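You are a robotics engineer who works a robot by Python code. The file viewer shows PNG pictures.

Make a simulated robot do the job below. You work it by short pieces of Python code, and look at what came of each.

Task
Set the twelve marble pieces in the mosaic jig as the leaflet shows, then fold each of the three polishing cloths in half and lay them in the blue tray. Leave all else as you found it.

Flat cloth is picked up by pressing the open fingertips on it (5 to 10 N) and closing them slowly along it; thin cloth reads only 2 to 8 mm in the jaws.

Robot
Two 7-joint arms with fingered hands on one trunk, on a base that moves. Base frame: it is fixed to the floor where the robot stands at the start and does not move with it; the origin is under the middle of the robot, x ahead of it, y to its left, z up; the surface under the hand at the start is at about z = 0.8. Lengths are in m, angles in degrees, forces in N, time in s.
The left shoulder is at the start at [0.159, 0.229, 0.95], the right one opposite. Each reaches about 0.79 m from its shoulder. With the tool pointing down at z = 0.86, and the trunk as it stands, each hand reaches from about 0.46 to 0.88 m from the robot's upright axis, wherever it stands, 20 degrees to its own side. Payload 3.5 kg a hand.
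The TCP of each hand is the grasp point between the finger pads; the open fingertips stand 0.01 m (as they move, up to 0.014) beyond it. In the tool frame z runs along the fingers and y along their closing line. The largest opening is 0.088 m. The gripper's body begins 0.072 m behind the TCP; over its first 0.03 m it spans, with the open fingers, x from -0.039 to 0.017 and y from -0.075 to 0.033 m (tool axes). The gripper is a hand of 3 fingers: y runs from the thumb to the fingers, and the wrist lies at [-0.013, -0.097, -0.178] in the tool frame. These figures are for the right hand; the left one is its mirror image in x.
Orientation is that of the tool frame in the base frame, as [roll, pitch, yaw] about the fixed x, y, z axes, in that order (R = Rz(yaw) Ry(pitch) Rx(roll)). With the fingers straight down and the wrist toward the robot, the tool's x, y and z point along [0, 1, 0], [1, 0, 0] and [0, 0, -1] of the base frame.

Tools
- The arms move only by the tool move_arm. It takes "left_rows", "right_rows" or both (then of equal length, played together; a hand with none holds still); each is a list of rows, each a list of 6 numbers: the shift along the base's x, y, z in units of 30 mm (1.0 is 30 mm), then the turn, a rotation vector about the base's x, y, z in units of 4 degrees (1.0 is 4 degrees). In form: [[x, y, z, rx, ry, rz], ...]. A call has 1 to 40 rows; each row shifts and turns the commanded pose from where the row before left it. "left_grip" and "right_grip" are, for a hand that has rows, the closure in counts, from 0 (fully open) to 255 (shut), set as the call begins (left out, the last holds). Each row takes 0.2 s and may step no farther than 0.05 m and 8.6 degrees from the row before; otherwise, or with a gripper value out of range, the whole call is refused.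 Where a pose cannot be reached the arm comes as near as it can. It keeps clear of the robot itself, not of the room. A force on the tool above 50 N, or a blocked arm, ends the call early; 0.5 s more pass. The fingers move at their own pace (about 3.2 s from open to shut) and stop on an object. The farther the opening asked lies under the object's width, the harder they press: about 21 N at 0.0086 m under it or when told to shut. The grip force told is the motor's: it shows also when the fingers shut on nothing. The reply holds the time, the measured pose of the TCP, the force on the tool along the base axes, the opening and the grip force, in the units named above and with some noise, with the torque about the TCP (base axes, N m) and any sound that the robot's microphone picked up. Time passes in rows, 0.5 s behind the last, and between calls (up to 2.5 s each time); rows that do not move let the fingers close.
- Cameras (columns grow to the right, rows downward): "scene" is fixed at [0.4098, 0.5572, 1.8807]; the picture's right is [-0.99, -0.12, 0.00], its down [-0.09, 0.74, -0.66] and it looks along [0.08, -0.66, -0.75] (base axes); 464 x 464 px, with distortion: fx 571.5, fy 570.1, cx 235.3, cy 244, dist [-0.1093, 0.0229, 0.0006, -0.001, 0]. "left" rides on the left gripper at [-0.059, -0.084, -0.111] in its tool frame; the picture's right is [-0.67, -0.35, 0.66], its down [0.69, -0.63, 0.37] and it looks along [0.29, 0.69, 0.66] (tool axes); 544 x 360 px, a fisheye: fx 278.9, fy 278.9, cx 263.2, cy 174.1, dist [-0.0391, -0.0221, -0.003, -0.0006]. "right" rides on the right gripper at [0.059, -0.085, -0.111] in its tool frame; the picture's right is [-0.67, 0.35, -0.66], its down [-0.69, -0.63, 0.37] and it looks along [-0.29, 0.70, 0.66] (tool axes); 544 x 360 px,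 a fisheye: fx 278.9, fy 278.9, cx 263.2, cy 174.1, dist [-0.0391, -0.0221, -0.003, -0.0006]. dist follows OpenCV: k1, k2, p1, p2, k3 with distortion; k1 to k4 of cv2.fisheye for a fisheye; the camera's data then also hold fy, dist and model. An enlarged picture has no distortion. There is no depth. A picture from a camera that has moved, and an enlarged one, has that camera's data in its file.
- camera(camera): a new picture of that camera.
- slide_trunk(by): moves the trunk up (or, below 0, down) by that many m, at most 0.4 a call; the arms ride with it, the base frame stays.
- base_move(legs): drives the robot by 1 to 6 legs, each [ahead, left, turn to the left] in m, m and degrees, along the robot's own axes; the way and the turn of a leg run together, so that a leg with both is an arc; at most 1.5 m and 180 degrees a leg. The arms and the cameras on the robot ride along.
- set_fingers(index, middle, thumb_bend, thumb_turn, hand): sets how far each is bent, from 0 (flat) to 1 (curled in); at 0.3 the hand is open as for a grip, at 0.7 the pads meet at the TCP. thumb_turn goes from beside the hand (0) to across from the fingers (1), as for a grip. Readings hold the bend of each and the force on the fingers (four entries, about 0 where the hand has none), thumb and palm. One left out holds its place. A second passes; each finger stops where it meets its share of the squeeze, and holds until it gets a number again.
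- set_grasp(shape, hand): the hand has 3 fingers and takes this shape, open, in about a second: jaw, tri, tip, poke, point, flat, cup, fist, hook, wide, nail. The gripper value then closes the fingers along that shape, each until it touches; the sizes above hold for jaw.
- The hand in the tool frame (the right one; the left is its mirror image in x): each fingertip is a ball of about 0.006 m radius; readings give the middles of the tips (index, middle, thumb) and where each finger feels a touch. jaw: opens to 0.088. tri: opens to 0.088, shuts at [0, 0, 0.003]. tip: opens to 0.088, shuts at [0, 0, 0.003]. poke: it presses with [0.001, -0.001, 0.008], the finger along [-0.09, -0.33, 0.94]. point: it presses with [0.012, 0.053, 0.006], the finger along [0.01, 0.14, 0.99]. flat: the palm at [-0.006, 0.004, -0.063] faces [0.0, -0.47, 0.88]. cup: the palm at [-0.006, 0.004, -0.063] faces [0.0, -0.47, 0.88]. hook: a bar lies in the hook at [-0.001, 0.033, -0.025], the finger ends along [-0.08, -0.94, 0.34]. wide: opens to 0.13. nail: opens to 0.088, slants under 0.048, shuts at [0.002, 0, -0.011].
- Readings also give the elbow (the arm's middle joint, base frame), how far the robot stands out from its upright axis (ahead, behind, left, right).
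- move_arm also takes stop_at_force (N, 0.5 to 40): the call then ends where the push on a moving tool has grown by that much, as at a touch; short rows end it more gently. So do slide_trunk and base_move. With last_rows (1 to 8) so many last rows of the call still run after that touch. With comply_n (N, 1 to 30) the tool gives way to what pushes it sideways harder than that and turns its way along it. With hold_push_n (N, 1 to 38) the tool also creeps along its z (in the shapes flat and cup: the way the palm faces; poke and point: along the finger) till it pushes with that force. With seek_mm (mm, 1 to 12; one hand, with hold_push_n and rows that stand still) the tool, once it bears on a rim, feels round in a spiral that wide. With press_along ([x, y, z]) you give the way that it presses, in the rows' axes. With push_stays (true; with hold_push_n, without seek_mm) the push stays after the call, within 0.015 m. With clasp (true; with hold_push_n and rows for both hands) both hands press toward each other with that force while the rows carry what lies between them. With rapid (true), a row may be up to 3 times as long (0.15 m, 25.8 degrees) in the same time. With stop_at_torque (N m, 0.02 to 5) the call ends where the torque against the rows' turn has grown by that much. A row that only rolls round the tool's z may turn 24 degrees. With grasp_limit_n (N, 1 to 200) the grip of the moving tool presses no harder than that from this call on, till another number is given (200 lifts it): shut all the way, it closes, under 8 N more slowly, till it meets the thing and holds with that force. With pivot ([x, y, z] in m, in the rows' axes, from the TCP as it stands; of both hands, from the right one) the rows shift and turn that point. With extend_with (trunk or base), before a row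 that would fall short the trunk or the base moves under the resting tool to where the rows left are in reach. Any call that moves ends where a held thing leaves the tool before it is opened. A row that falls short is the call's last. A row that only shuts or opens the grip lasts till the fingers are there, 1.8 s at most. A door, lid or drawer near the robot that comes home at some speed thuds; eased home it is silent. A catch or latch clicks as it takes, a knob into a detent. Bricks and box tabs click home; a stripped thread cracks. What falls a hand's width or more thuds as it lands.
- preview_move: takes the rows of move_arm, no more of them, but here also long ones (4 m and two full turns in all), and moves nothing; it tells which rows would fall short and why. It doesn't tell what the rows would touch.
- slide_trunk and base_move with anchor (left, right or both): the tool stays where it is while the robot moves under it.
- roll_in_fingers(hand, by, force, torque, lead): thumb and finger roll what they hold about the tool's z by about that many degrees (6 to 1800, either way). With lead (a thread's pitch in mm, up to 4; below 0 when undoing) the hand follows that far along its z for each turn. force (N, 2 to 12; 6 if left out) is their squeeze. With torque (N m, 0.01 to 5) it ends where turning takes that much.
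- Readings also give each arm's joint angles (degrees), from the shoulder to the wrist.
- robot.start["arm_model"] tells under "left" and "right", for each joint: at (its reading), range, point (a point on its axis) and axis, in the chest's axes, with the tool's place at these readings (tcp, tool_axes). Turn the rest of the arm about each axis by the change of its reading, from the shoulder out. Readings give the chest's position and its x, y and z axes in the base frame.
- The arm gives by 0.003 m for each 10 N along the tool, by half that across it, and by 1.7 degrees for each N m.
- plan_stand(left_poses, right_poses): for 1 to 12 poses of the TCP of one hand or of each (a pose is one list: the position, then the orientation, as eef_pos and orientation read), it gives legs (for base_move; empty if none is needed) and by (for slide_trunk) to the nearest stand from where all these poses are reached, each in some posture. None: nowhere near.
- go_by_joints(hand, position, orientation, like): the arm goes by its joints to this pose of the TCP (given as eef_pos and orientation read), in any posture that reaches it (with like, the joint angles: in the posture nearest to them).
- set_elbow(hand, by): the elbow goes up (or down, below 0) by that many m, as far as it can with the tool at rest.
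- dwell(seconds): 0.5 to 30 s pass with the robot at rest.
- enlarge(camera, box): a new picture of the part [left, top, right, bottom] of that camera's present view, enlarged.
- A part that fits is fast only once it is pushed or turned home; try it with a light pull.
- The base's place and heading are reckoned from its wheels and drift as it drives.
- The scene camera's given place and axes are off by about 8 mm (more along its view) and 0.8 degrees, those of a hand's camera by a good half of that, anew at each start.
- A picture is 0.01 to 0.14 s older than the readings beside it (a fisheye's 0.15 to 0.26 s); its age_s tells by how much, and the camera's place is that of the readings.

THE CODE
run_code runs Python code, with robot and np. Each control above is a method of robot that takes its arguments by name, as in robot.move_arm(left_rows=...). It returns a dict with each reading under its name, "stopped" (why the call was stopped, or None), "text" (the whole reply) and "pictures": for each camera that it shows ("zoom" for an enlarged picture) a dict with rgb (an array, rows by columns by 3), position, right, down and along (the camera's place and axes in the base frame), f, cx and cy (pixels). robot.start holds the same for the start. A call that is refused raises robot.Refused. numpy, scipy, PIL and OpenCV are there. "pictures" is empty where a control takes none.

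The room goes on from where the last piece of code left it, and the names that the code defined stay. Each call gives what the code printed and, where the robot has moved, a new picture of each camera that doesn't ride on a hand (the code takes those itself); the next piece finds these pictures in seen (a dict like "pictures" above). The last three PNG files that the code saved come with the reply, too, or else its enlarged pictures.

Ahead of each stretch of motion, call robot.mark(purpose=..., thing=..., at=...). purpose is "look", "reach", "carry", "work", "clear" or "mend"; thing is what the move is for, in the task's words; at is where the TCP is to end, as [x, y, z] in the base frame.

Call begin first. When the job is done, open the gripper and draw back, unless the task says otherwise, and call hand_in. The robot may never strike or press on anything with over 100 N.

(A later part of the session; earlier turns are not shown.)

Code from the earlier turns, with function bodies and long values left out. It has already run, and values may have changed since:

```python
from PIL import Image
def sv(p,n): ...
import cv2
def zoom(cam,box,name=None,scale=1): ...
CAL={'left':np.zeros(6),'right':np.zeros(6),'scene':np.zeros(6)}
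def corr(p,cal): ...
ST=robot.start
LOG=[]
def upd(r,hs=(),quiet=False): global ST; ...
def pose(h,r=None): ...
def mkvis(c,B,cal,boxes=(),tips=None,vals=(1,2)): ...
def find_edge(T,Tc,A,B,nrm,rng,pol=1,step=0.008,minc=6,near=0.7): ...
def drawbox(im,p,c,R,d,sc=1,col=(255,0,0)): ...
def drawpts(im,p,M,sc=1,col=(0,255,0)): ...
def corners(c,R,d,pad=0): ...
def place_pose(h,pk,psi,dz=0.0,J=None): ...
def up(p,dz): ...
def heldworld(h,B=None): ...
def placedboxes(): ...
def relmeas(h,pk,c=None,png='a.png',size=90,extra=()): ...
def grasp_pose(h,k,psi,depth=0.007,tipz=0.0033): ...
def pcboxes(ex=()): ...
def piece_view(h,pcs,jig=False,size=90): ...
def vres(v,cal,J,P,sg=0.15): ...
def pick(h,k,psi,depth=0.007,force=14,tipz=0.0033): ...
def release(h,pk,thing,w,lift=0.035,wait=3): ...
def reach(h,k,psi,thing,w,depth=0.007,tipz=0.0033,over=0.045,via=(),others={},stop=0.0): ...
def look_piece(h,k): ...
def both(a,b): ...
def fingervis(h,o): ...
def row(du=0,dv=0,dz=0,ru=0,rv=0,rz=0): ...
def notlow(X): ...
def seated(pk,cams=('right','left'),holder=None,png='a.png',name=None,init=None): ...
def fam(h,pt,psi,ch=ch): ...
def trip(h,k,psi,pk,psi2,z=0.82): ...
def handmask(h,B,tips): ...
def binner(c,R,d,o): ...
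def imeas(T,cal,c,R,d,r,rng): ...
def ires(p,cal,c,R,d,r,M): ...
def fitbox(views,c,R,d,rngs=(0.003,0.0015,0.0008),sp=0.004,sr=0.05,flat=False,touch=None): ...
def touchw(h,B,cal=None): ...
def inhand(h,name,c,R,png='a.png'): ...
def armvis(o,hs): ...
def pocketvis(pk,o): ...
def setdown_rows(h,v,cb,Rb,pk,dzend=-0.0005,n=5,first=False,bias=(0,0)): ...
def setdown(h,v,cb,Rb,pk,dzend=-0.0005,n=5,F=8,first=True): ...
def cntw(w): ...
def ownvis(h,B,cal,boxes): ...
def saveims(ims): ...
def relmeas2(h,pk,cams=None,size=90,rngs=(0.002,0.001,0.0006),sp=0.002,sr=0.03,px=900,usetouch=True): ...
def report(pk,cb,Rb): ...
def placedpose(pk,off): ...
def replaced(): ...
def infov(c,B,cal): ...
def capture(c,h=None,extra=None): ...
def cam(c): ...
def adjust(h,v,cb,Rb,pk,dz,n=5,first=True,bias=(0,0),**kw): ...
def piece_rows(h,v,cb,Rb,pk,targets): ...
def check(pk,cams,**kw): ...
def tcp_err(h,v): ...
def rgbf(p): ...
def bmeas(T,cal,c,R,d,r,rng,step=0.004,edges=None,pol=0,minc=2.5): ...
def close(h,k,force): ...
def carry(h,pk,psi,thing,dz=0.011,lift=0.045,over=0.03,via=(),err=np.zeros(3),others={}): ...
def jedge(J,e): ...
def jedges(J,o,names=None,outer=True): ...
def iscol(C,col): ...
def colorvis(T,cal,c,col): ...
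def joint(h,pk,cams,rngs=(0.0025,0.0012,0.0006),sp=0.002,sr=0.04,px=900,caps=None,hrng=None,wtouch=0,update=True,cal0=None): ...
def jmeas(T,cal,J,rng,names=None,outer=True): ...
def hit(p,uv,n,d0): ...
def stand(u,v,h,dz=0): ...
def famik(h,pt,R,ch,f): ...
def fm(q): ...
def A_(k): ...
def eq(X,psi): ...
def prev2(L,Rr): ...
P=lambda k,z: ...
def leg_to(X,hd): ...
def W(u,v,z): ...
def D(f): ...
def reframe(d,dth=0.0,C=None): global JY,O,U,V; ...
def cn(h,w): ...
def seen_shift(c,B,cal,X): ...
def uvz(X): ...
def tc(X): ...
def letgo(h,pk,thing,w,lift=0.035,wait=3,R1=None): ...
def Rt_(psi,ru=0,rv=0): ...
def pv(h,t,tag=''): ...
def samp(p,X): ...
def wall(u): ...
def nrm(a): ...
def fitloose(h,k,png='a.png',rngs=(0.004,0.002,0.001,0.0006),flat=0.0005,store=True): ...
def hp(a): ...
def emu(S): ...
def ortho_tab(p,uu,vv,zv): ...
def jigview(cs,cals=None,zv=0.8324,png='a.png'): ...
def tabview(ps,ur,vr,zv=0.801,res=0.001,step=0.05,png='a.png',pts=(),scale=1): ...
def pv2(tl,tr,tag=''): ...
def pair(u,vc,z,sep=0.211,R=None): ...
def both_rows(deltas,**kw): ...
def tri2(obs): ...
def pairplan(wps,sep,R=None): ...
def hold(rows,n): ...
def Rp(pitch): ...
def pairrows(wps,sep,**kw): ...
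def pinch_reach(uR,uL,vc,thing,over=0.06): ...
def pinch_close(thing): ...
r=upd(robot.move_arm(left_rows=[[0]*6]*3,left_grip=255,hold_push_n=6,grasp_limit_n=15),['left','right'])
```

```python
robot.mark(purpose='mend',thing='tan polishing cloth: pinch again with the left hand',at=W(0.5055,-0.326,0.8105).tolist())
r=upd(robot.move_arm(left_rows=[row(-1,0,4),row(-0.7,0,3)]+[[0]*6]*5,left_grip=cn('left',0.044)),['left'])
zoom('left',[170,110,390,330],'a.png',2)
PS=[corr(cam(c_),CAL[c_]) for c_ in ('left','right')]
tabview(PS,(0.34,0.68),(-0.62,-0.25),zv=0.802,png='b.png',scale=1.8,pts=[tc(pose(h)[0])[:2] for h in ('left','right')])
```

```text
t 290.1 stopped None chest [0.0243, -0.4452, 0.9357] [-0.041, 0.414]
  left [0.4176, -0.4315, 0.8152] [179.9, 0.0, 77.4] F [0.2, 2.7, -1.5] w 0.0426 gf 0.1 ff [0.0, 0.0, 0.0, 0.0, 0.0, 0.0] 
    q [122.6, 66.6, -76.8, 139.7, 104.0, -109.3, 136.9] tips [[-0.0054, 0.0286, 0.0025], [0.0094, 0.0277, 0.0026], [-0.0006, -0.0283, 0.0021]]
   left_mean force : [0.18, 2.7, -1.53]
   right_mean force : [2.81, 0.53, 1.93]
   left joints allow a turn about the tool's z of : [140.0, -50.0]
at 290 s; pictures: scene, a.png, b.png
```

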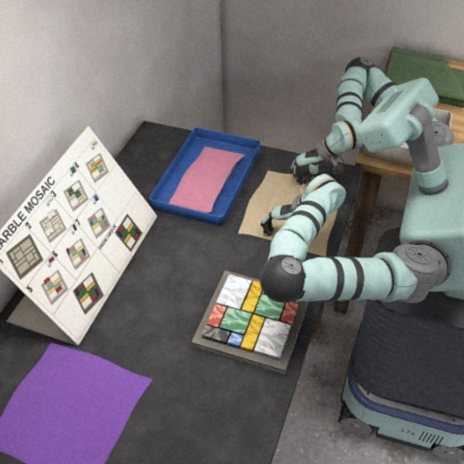

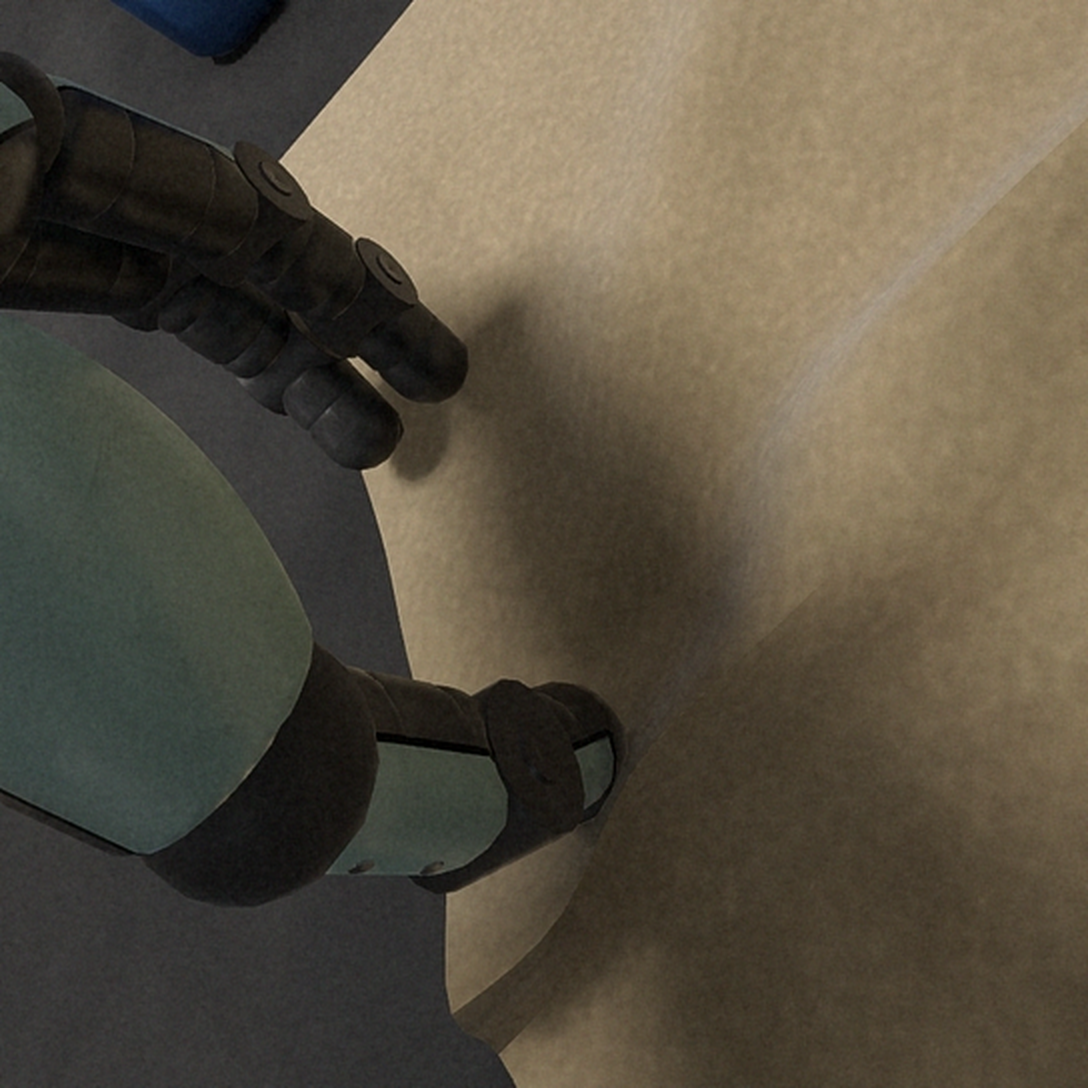

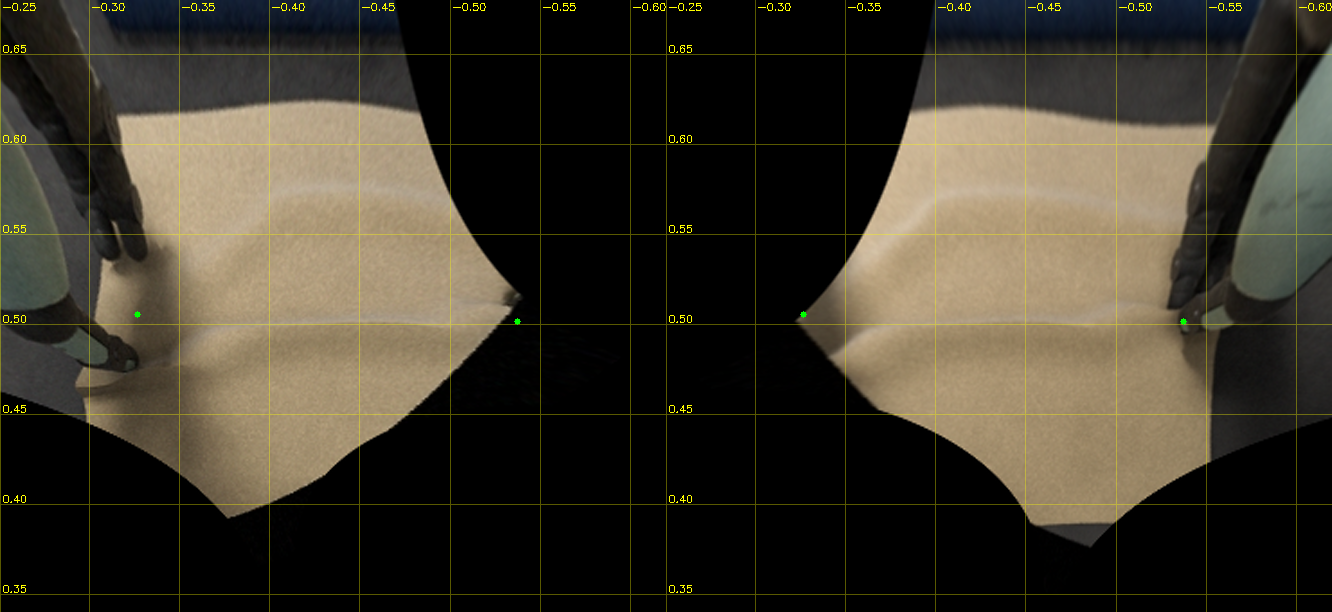

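```python
r=upd(robot.move_arm(left_rows=[row(-3.5,-2,0),row(-3.5,-2,0),[0]*6],left_grip=cn('left',0.031)),['left'])
r=upd(robot.move_arm(left_rows=[[0]*6]*6,hold_push_n=5),['left'])
zoom('left',[170,110,390,330],'c.png',2)
r=upd(robot.move_arm(left_rows=[[0]*6]*2,left_grip=255,hold_push_n=5,grasp_limit_n=7),['left','right'])
zoom('left',[200,130,380,310],'a.png',2); sv(cam('left'),'b.png')
```

```text
t 291.1 stopped None chest [0.0243, -0.4452, 0.9357] [-0.041, 0.414]
  left [0.4104, -0.4337, 0.8154] [179.9, 0.0, 77.4] F [0.8, -0.1, -2.0] w 0.03 gf 0.0 ff [0.1, 0.1, 0.0, 0.1, 0.0, 0.0] 
    q [123.7, 65.8, -77.4, 140.5, 104.9, -110.0, 139.0] tips [[-0.0052, 0.0201, 0.0031], [0.0091, 0.0208, 0.0033], [-0.0003, -0.0186, 0.0015]]
   left joints allow a turn about the tool's z of : [140.0, -50.0]
t 292.5 stopped None chest [0.0235, -0.4453, 0.9359] [-0.041, 0.414]
  left [0.4095, -0.4342, 0.8109] [-180.0, 0.1, 77.4] F [0.7, -0.4, 7.2] w 0.0309 gf 0.1 ff [0.1, 0.1, 0.0, 0.1, 0.0, 0.0] 
    q [123.0, 65.5, -77.7, 140.6, 103.9, -109.8, 139.3] tips [[-0.0051, 0.0223, 0.0024], [0.0091, 0.0208, 0.0033], [-0.001, -0.0208, 0.0033]]
   left_mean force : [0.94, 0.25, 2.62]
   right_mean force : [2.98, 0.64, 2.08]
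   left joints allow a turn about the tool's z of : [140.0, -50.0]
t 295.0 stopped None chest [0.0239, -0.4451, 0.9357] [-0.041, 0.414]
  left [0.4093, -0.4338, 0.8093] [179.9, 0.0, 77.4] F [1.2, 1.0, 2.6] w 0.0081 gf 6.6 ff [0.0, 0.1, 0.0, 0.0, 0.1, 0.1] 
    q [123.0, 65.4, -78.0, 140.8, 103.6, -109.9, 139.6] tips [[-0.005, -0.0019, 0.0021], [0.0086, 0.0068, 0.0024], [0.0011, -0.0098, 0.001]]
  right [0.3674, -0.6367, 0.8119] [179.9, 0.0, 77.2] F [3.0, 0.2, 1.9] w 0.0099 gf 14.6 ff [0.1, 0.0, 0.1, 0.0, 0.1, 0.0] 
    q [115.8, 68.7, -70.1, 142.0, 105.5, -114.3, 137.7] tips [[0.0049, 0.0074, 0.0011], [-0.0091, 0.0115, 0.002], [0.0003, -0.003, -0.0005]]
   left_mean force : [0.54, 1.29, 2.04]
   right_mean force : [3.01, 0.25, 2.35]
   left joints allow a turn about the tool's z of : [140.0, -50.0]
at 295 s; pictures: scene, c.png, a.png, b.png
```

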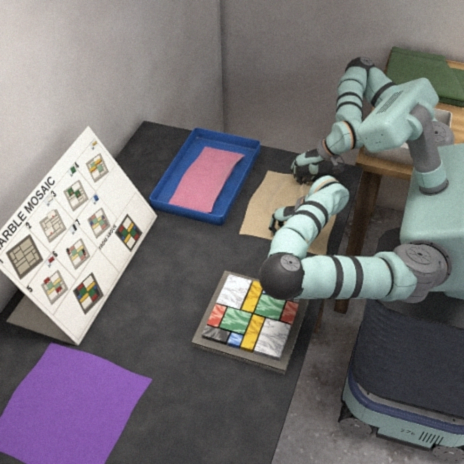

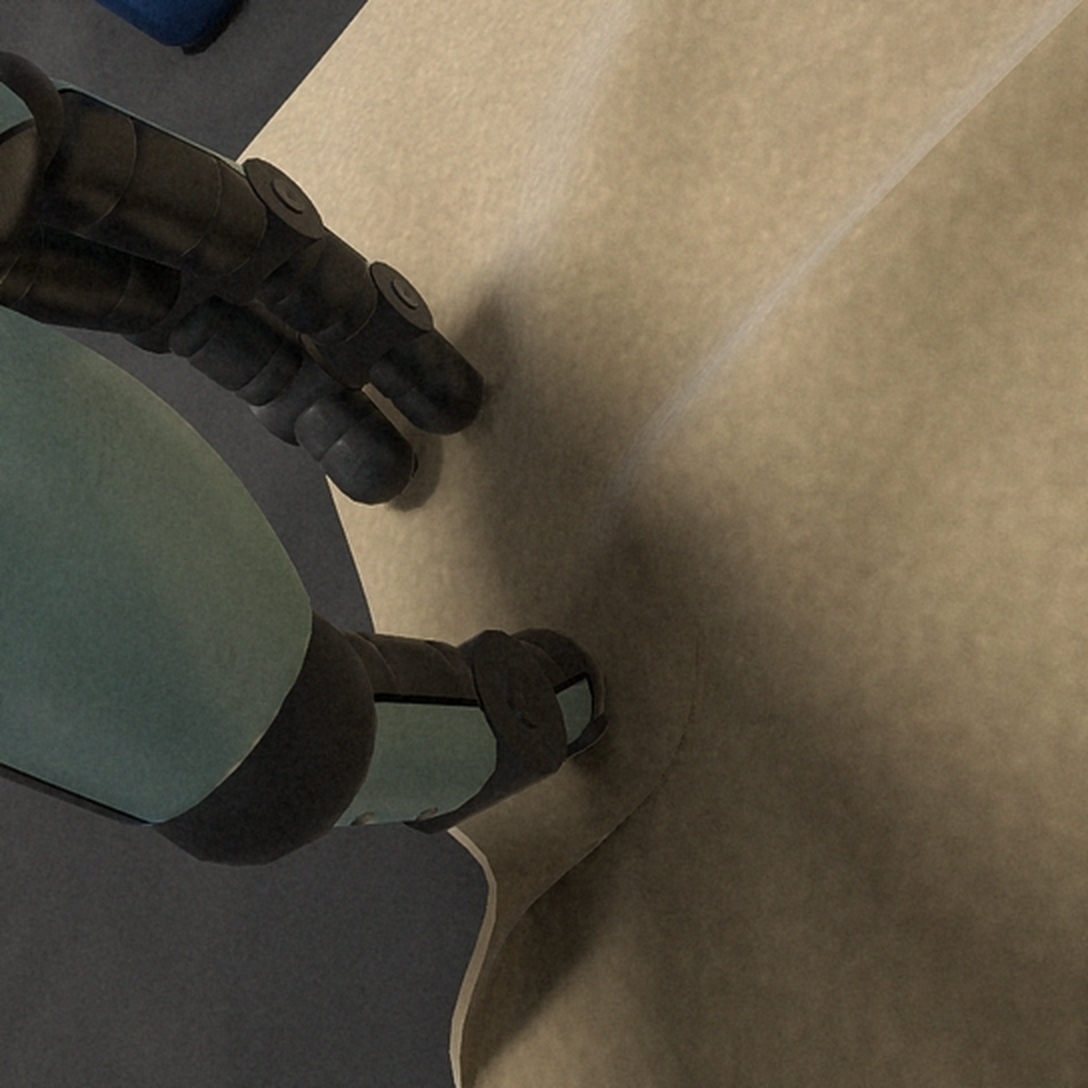

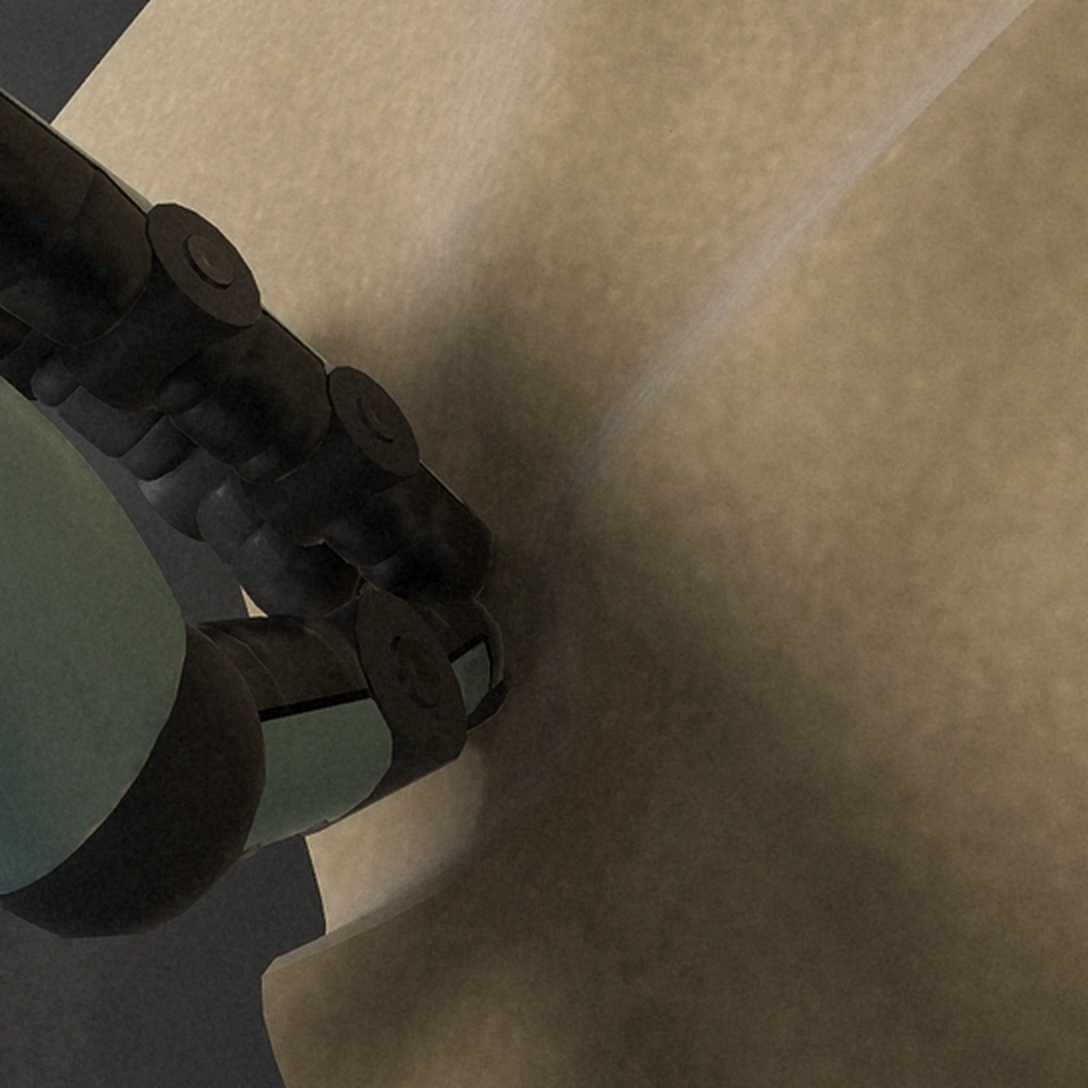

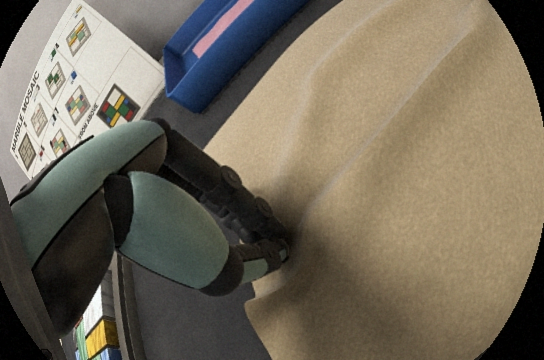

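```python
PS=[corr(cam(c_),CAL[c_]) for c_ in ('left','right')]
zs=corr(zoom('scene',[225,140,365,280],'c.png',2),CAL['scene'])
tabview([PS[0],zs],(0.34,0.68),(-0.62,-0.25),zv=0.802,png='b.png',scale=1.8,pts=[tc(pose(h)[0])[:2] for h in ('left','right')])
z=zoom('left',[225,205,315,295]); im=z['rgb'].astype(float); im=(255*np.clip(im/im.max()*1.2,0,1)**0.55).astype(np.uint8); Image.fromarray(cv2.resize(im,None,fx=2,fy=2,interpolation=cv2.INTER_CUBIC)).save('a.png')
for i,L in enumerate(LOG[-26:]):
    print(round(L['t'],1),L['left_grip_width'],L['left_gripper_force'],L['left_force'],L.get('left_mean force'),L['left_eef_pos'][2],L['left_bend'],'|',L['right_grip_width'],L['right_eef_pos'][2],L['right_bend'])
```

```text
224.7 0.0664 0.0 [0.7, 1.5, -1.0] [0.77, 1.49, -1.01] 0.9196 [0.4, 0.4, 0.4, 0.99] | 0.0224 0.8193 [0.61, 0.61, 0.58, 1.0]
229.8 0.0454 0.0 [-0.1, 0.3, -0.4] None 0.9202 [0.49, 0.49, 0.49, 1.0] | 0.0217 0.89 [0.62, 0.61, 0.58, 1.0]
234.0 0.0454 0.1 [0.3, 1.8, -1.1] None 0.9201 [0.49, 0.49, 0.49, 1.0] | 0.0211 0.8898 [0.62, 0.6, 0.58, 1.0]
236.6 0.0454 0.1 [0.5, 1.7, -0.8] [0.4, 1.67, -0.74] 0.9202 [0.49, 0.49, 0.49, 1.0] | 0.0211 0.8424 [0.62, 0.61, 0.58, 1.0]
238.6 0.0454 0.1 [0.4, 1.7, -0.7] [0.41, 1.65, -0.73] 0.9202 [0.49, 0.49, 0.49, 1.0] | 0.0211 0.8372 [0.62, 0.61, 0.58, 1.0]
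241.3 0.0454 0.0 [0.4, 1.6, -0.7] None 0.9202 [0.49, 0.49, 0.49, 1.0] | 0.0346 0.8771 [0.53, 0.54, 0.54, 1.0]
245.2 0.0445 0.1 [-0.2, 1.4, -0.7] None 0.8147 [0.5, 0.5, 0.49, 1.0] | 0.0426 0.8152 [0.5, 0.5, 0.51, 1.0]
246.6 0.0444 0.0 [-0.4, 0.9, 8.1] [-0.06, 0.72, 4.56] 0.8106 [0.5, 0.5, 0.49, 1.0] | 0.0438 0.8105 [0.5, 0.5, 0.5, 1.0]
251.5 0.0123 15.2 [2.3, -0.6, 6.8] [2.33, 0.55, 7.21] 0.8106 [0.66, 0.64, 0.75, 1.0] | 0.0043 0.8117 [0.71, 0.7, 0.66, 1.0]
253.4 0.0118 15.3 [0.1, 0.3, -2.4] None 0.8629 [0.66, 0.65, 0.74, 1.0] | 0.0038 0.8637 [0.71, 0.71, 0.66, 1.0]
256.4 0.0118 15.2 [-0.2, 1.1, -0.7] [-0.16, 1.12, -0.64] 0.9891 [0.66, 0.65, 0.74, 1.0] | 0.002 0.9904 [0.71, 0.7, 0.67, 1.0]
260.8 0.0118 15.3 [0.8, 0.9, -1.0] None 0.9888 [0.66, 0.65, 0.74, 1.0] | 0.002 0.9907 [0.71, 0.7, 0.67, 1.0]
265.5 0.0118 14.6 [-0.2, 0.8, -1.7] [-0.35, 0.56, -1.84] 0.9531 [0.66, 0.65, 0.74, 1.0] | 0.0 0.9528 [0.7, 0.71, 0.67, 1.0]
270.2 0.0118 15.6 [-0.3, 0.9, -0.4] [-0.1, 0.76, -1.39] 0.8228 [0.66, 0.65, 0.74, 1.0] | 0.0 0.8233 [0.7, 0.71, 0.67, 1.0]
273.0 0.0298 0.0 [0.1, -0.5, -2.6] None 0.8843 [0.56, 0.57, 0.56, 1.0] | 0.0288 0.8852 [0.56, 0.56, 0.57, 1.0]
276.2 0.043 0.1 [0.0, 0.3, 0.2] None 0.8149 [0.5, 0.5, 0.51, 1.0] | 0.0426 0.8152 [0.5, 0.5, 0.51, 1.0]
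277.9 0.0435 0.0 [0.0, 1.1, 7.9] [0.3, 0.78, 4.88] 0.8104 [0.5, 0.5, 0.5, 1.0] | 0.0438 0.8104 [0.51, 0.5, 0.5, 1.0]
280.1 0.0078 0.1 [0.2, 1.4, 2.8] None 0.8108 [0.7, 0.59, 0.67, 1.0] | 0.0169 0.8106 [0.7, 0.63, 0.65, 1.0]
281.4 0.0 15.2 [-1.0, 0.3, 0.6] [-2.27, 0.43, 4.46] 0.8087 [0.73, 0.68, 0.7, 1.0] | 0.0102 0.8114 [0.7, 0.66, 0.67, 1.0]
283.2 0.043 0.0 [-0.2, 1.2, -2.3] [-0.23, 1.25, -2.41] 0.8148 [0.5, 0.5, 0.51, 1.0] | 0.0101 0.8114 [0.7, 0.66, 0.67, 1.0]
284.8 0.0442 0.0 [0.4, 3.5, 7.8] [0.78, 2.36, 4.56] 0.8108 [0.5, 0.5, 0.52, 1.0] | 0.0101 0.8115 [0.7, 0.66, 0.67, 1.0]
288.3 0.0 0.1 [3.1, 1.0, 2.7] [3.23, 0.85, 6.51] 0.8104 [0.71, 0.67, 0.7, 1.0] | 0.0099 0.8118 [0.7, 0.66, 0.67, 1.0]
290.1 0.0426 0.1 [0.2, 2.7, -1.5] [0.18, 2.7, -1.53] 0.8152 [0.51, 0.5, 0.53, 1.0] | 0.0099 0.8118 [0.7, 0.67, 0.67, 1.0]
291.1 0.03 0.0 [0.8, -0.1, -2.0] None 0.8154 [0.58, 0.56, 0.57, 1.0] | 0.0099 0.8117 [0.7, 0.67, 0.67, 1.0]
292.5 0.0309 0.1 [0.7, -0.4, 7.2] [0.94, 0.25, 2.62] 0.8109 [0.56, 0.56, 0.57, 1.0] | 0.0099 0.8117 [0.7, 0.66, 0.67, 1.0]
295.0 0.0081 6.6 [1.2, 1.0, 2.6] [0.54, 1.29, 2.04] 0.8093 [0.72, 0.7, 0.63, 1.0] | 0.0099 0.8119 [0.7, 0.67, 0.67, 1.0]
at 295 s; pictures: c.png, b.png, a.png
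```

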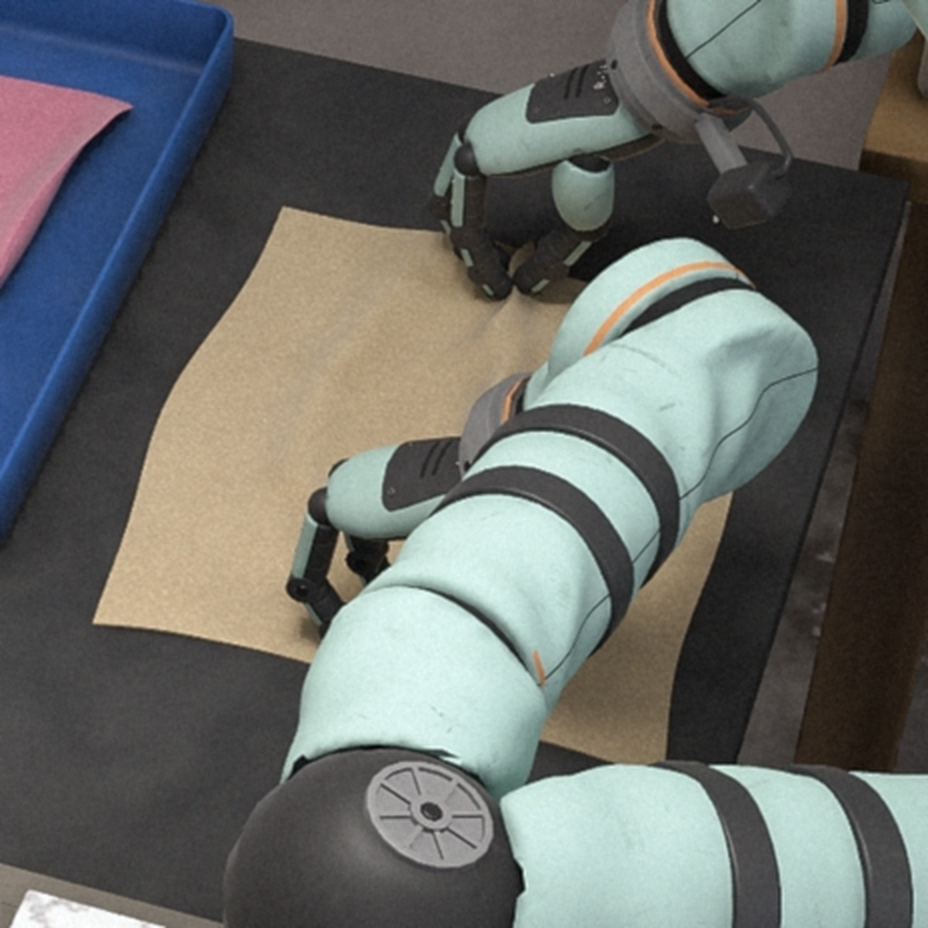

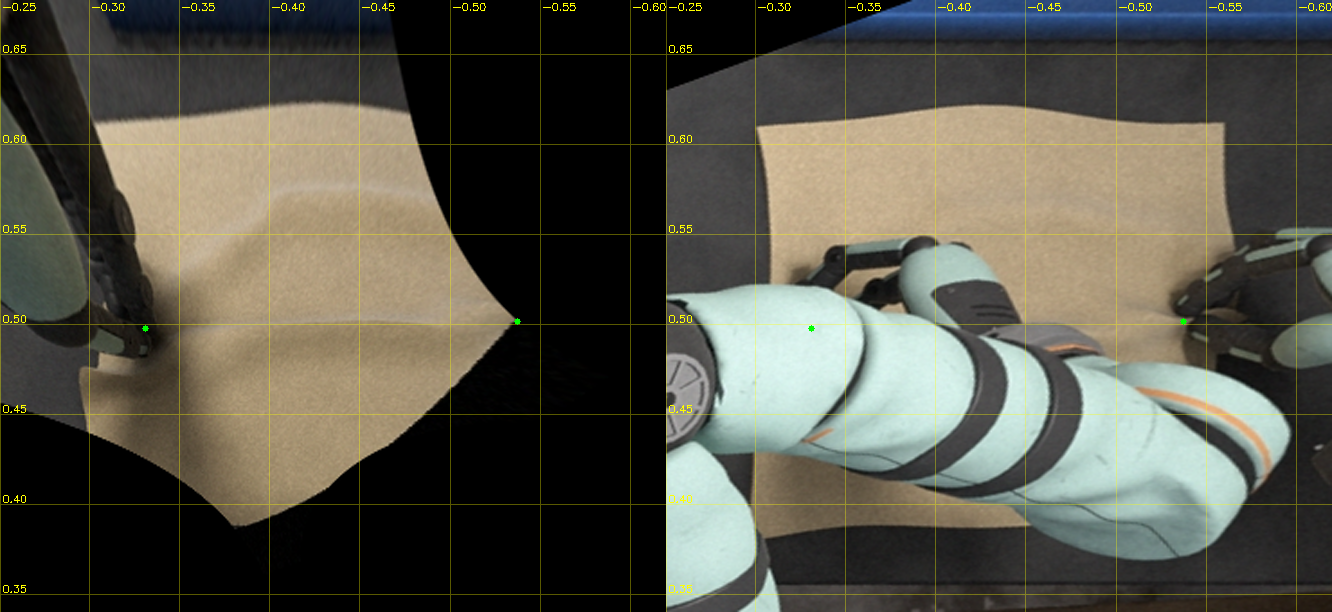

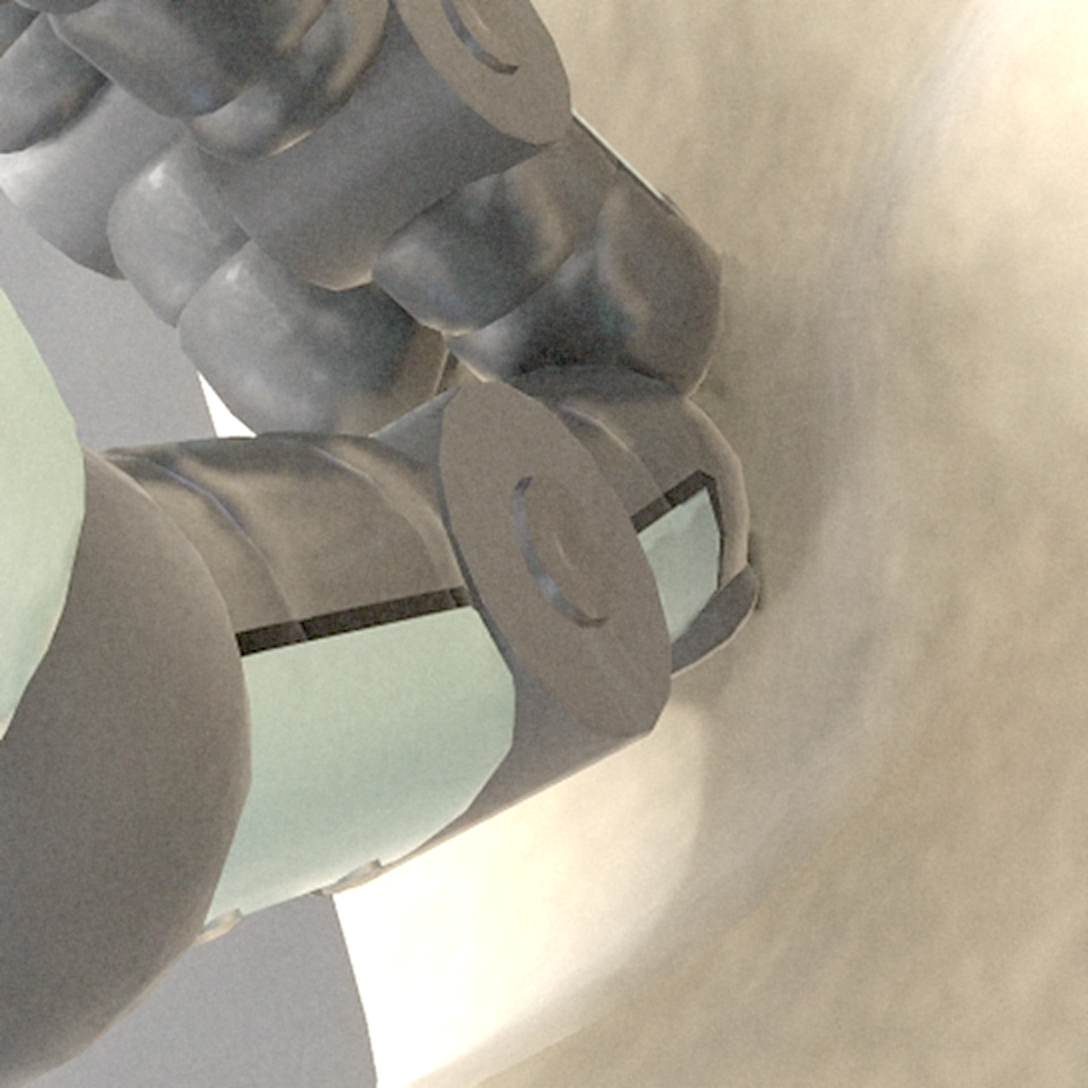

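```python
robot.mark(purpose='mend',thing='tan polishing cloth: pinch again with the left hand',at=W(0.495,-0.329,0.8105).tolist())
r=upd(robot.move_arm(left_rows=[row(0,1,4,ru=3),row(-1,1,2.5,ru=3),row(-1,0,0,ru=2)]+[[0]*6]*5,left_grip=cn('left',0.046)),['left'])
def bright(z,png,g=0.6,s=2):
    im=z['rgb'].astype(float); im=(255*np.clip(im/np.percentile(im,99.5),0,1)**g).astype(np.uint8)
    Image.fromarray(cv2.resize(im,None,fx=s,fy=s,interpolation=cv2.INTER_CUBIC)).save(png)
bright(zoom('left',[180,130,370,320]),'a.png')
zs=corr(zoom('scene',[225,140,365,280]),CAL['scene'])
tabview([corr(cam('left'),CAL['left']),zs],(0.34,0.68),(-0.62,-0.25),zv=0.802,png='b.png',scale=1.8,pts=[tc(pose(h)[0])[:2] for h in ('left','right')])
p,R=pose('left'); print([tc(p+R@np.array(t)).round(4) for t in ST['left_fingertips']])
```

```text
t 296.6 stopped None chest [0.0244, -0.4454, 0.9357] [-0.041, 0.414]
  left [0.4089, -0.4318, 0.8147] [179.9, -7.8, 77.3] F [0.7, 1.3, -2.7] w 0.0448 gf 0.0 ff [0.0, 0.0, 0.0, 0.1, 0.1, 0.0] 
    q [129.2, 61.0, -82.5, 138.4, 110.7, -116.2, 141.6] tips [[-0.0048, 0.0292, 0.0023], [0.009, 0.0288, 0.0031], [-0.0004, -0.0287, 0.0031]]
   left_mean force : [0.68, 1.2, -2.71]
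   right_mean force : [2.85, 0.41, 1.57]
   left joints allow a turn about the tool's z of : [140.0, -50.0]
[array([ 0.5258, -0.3332,  0.8119]), array([ 0.5254, -0.3194,  0.8129]), array([ 0.4679, -0.3286,  0.8116])]
at 297 s; pictures: scene, a.png, b.png
```

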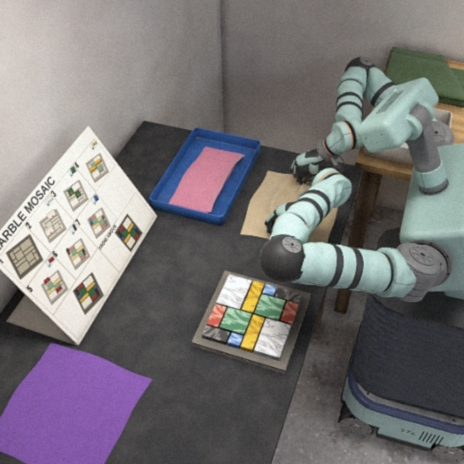

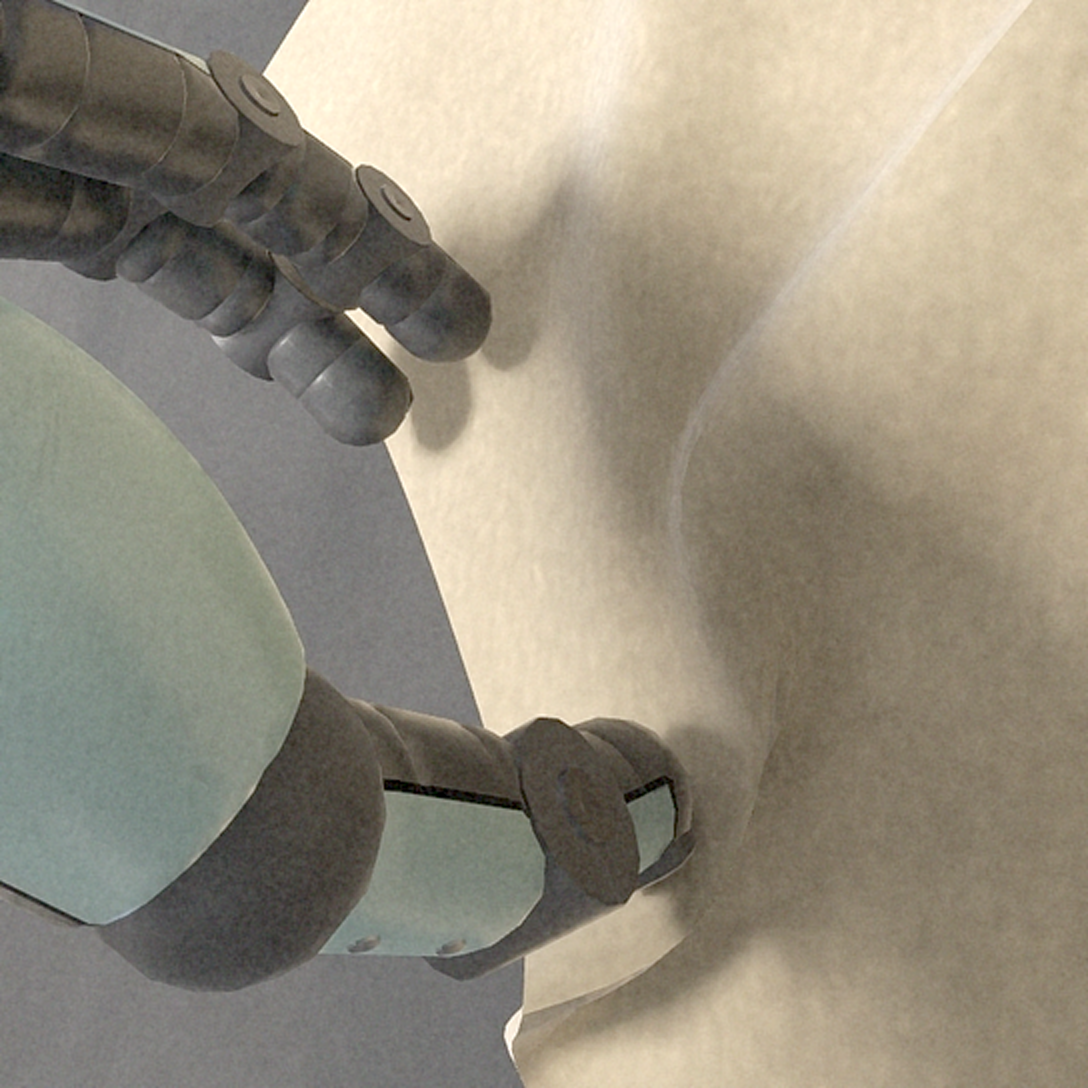

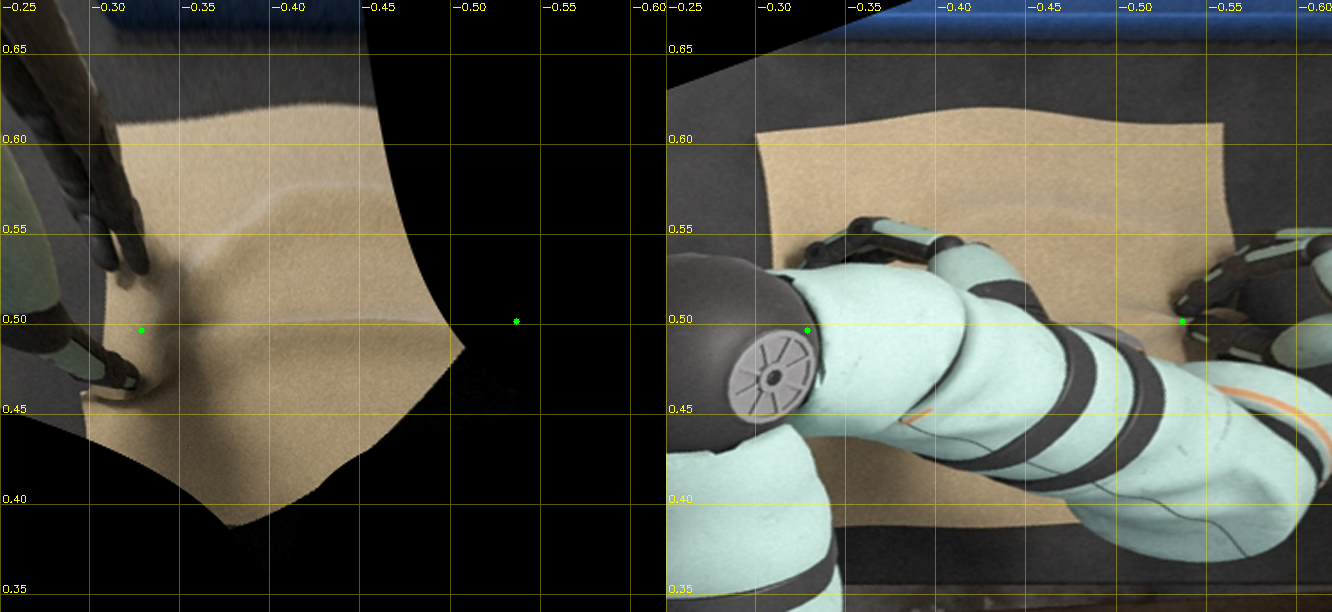

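```python
r=upd(robot.move_arm(left_rows=[row(-4,-3,0)]+[[0]*6]*5,hold_push_n=8),['left'])
r=upd(robot.move_arm(left_rows=[[0]*6]*2,left_grip=255,hold_push_n=8,grasp_limit_n=15),['left','right'])
bright(zoom('left',[220,165,330,275]),'a.png'); sv(cam('left'),'b.png')
```

```text
t 298.3 stopped None chest [0.0237, -0.4453, 0.9358] [-0.041, 0.414]
  left [0.4046, -0.4336, 0.8116] [179.7, -7.8, 77.4] F [1.7, 0.9, 7.1] w 0.0458 gf 0.1 ff [0.0, 0.1, 0.0, 0.0, 0.1, 0.0] 
    q [129.5, 60.1, -83.2, 138.9, 110.5, -116.4, 143.2] tips [[-0.0047, 0.0294, 0.0034], [0.009, 0.0288, 0.0031], [0.0004, -0.029, 0.0036]]
   left_mean force : [1.41, 1.45, 8.81]
   right_mean force : [3.14, 0.24, 1.78]
   left joints allow a turn about the tool's z of : [140.0, -50.0]
t 301.2 stopped None chest [0.0243, -0.4457, 0.9357] [-0.041, 0.414]
  left [0.4055, -0.4334, 0.8094] [179.3, -7.8, 77.5] F [3.3, -2.3, 3.8] w 0.0052 gf 14.9 ff [0.0, 0.1, 0.1, 0.1, 0.0, 0.0] 
    q [129.3, 60.1, -83.6, 139.3, 109.8, -116.5, 143.8] tips [[-0.0051, 0.0063, 0.0008], [0.0093, -0.0083, -0.0005], [-0.0014, -0.0019, -0.0016]]
  right [0.3675, -0.6367, 0.8119] [179.9, 0.0, 77.1] F [3.4, -0.6, 0.8] w 0.0099 gf 14.8 ff [0.1, 0.0, 0.0, 0.0, 0.0, 0.0] 
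    q [115.9, 68.7, -70.2, 142.0, 105.6, -114.4, 137.9] tips [[0.0049, 0.0074, 0.0011], [-0.0091, 0.0115, 0.002], [0.0003, -0.003, -0.0005]]
   left_mean force : [3.78, -0.99, 4.25]
   right_mean force : [2.81, -0.6, 1.21]
   left joints allow a turn about the tool's z of : [140.0, -50.0]
at 302 s; pictures: scene, a.png, b.png
```

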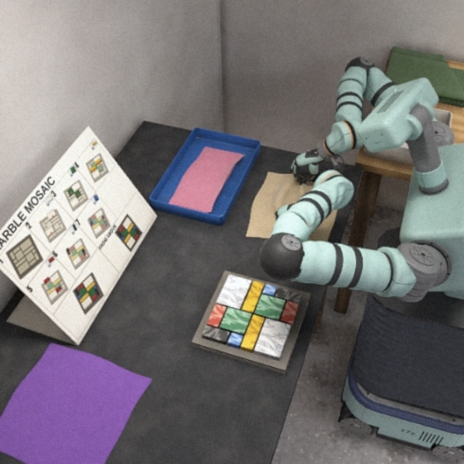

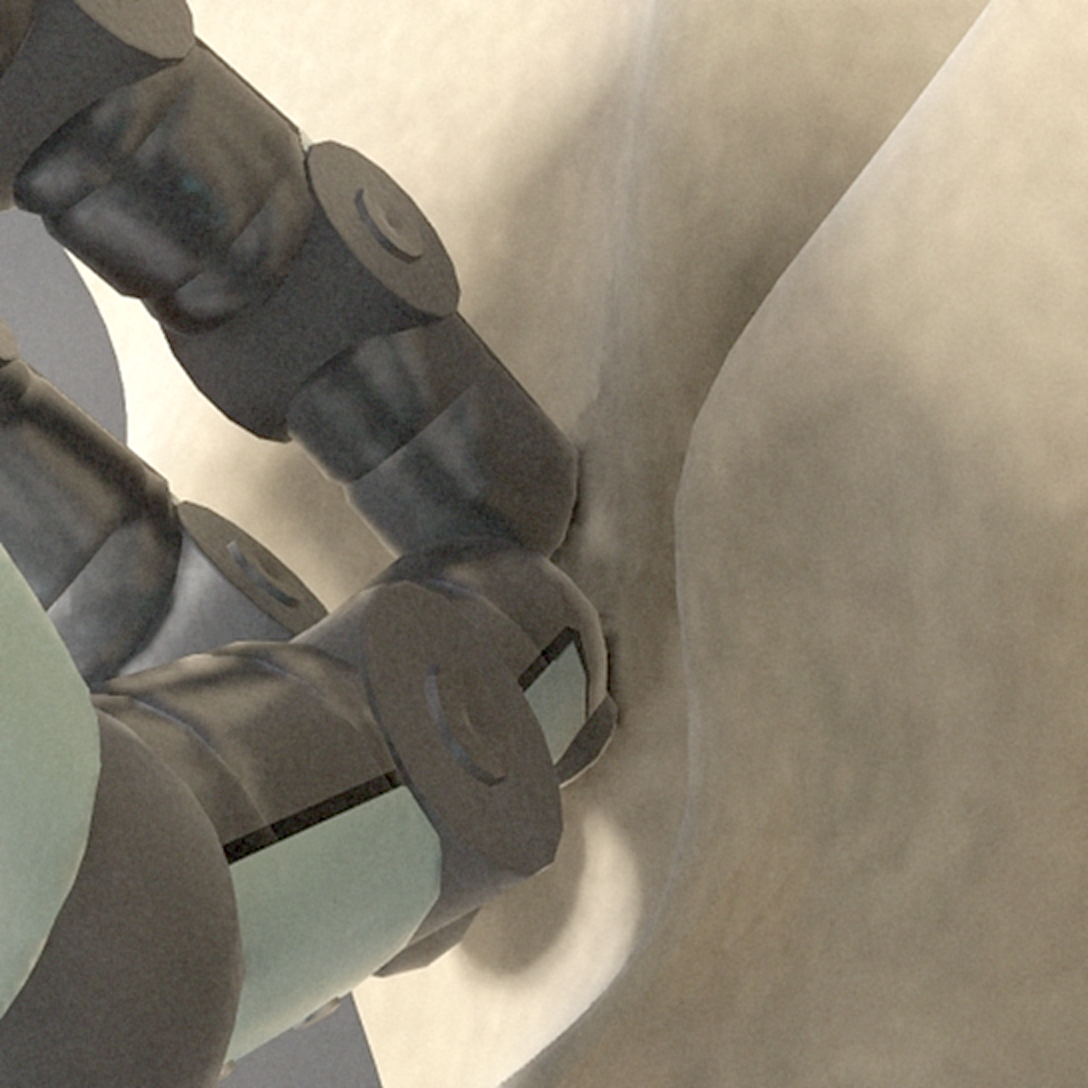

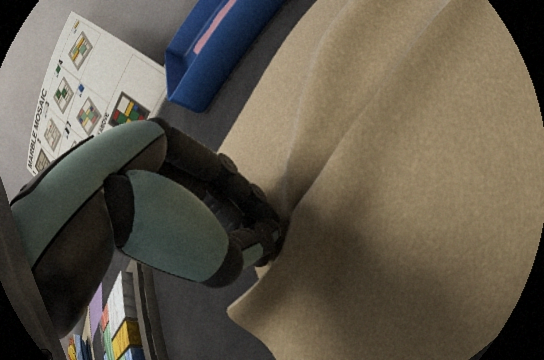

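```python
robot.mark(purpose='mend',thing='tan polishing cloth: take the standing wrinkle with the left hand',at=W(0.485,-0.331,0.835).tolist())
r=upd(robot.move_arm(left_rows=[row(0,0,9,ru=-2),row(-1,0,11,ru=-3),row(-2,0,8,ru=-3)]+[[0]*6]*8,left_grip=cn('left',0.07)),['left'])
bright(zoom('left',[170,110,420,360]),'a.png')
zs=corr(zoom('scene',[225,140,365,280],'c.png',2),CAL['scene'])
tabview([corr(cam('left'),CAL['left']),zs],(0.34,0.68),(-0.62,-0.25),zv=0.802,png='b.png',scale=1.8,pts=[tc(pose(h)[0])[:2] for h in ('left','right')])
p,R=pose('left'); print([tc(p+R@np.array(t)).round(4) for t in ST['left_fingertips']],tc(cam('left')['position']))
```

```text
t 304.1 stopped None chest [0.0243, -0.4453, 0.9357] [-0.041, 0.414]
  left [0.4012, -0.432, 0.8352] [179.5, -0.1, 77.5] F [0.1, 0.9, -0.8] w 0.0721 gf 0.2 ff [0.0, 0.1, 0.0, 0.0, 0.0, 0.1] 
    q [128.3, 66.6, -77.2, 141.3, 109.6, -110.5, 140.0] tips [[-0.0046, 0.0414, 0.0042], [0.0089, 0.041, 0.0027], [0.0004, -0.0417, 0.0037]]
   left_mean force : [0.08, 0.98, -0.82]
   right_mean force : [3.66, -1.91, 0.36]
   left joints allow a turn about the tool's z of : [140.0, -50.0]
[array([ 0.5307, -0.3351,  0.8315]), array([ 0.5303, -0.3216,  0.833 ]), array([ 0.4476, -0.3302,  0.8313])] [ 0.4038407  -0.38975146  0.9456    ]
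at 304 s; pictures: scene, a.png, c.png, b.png
```

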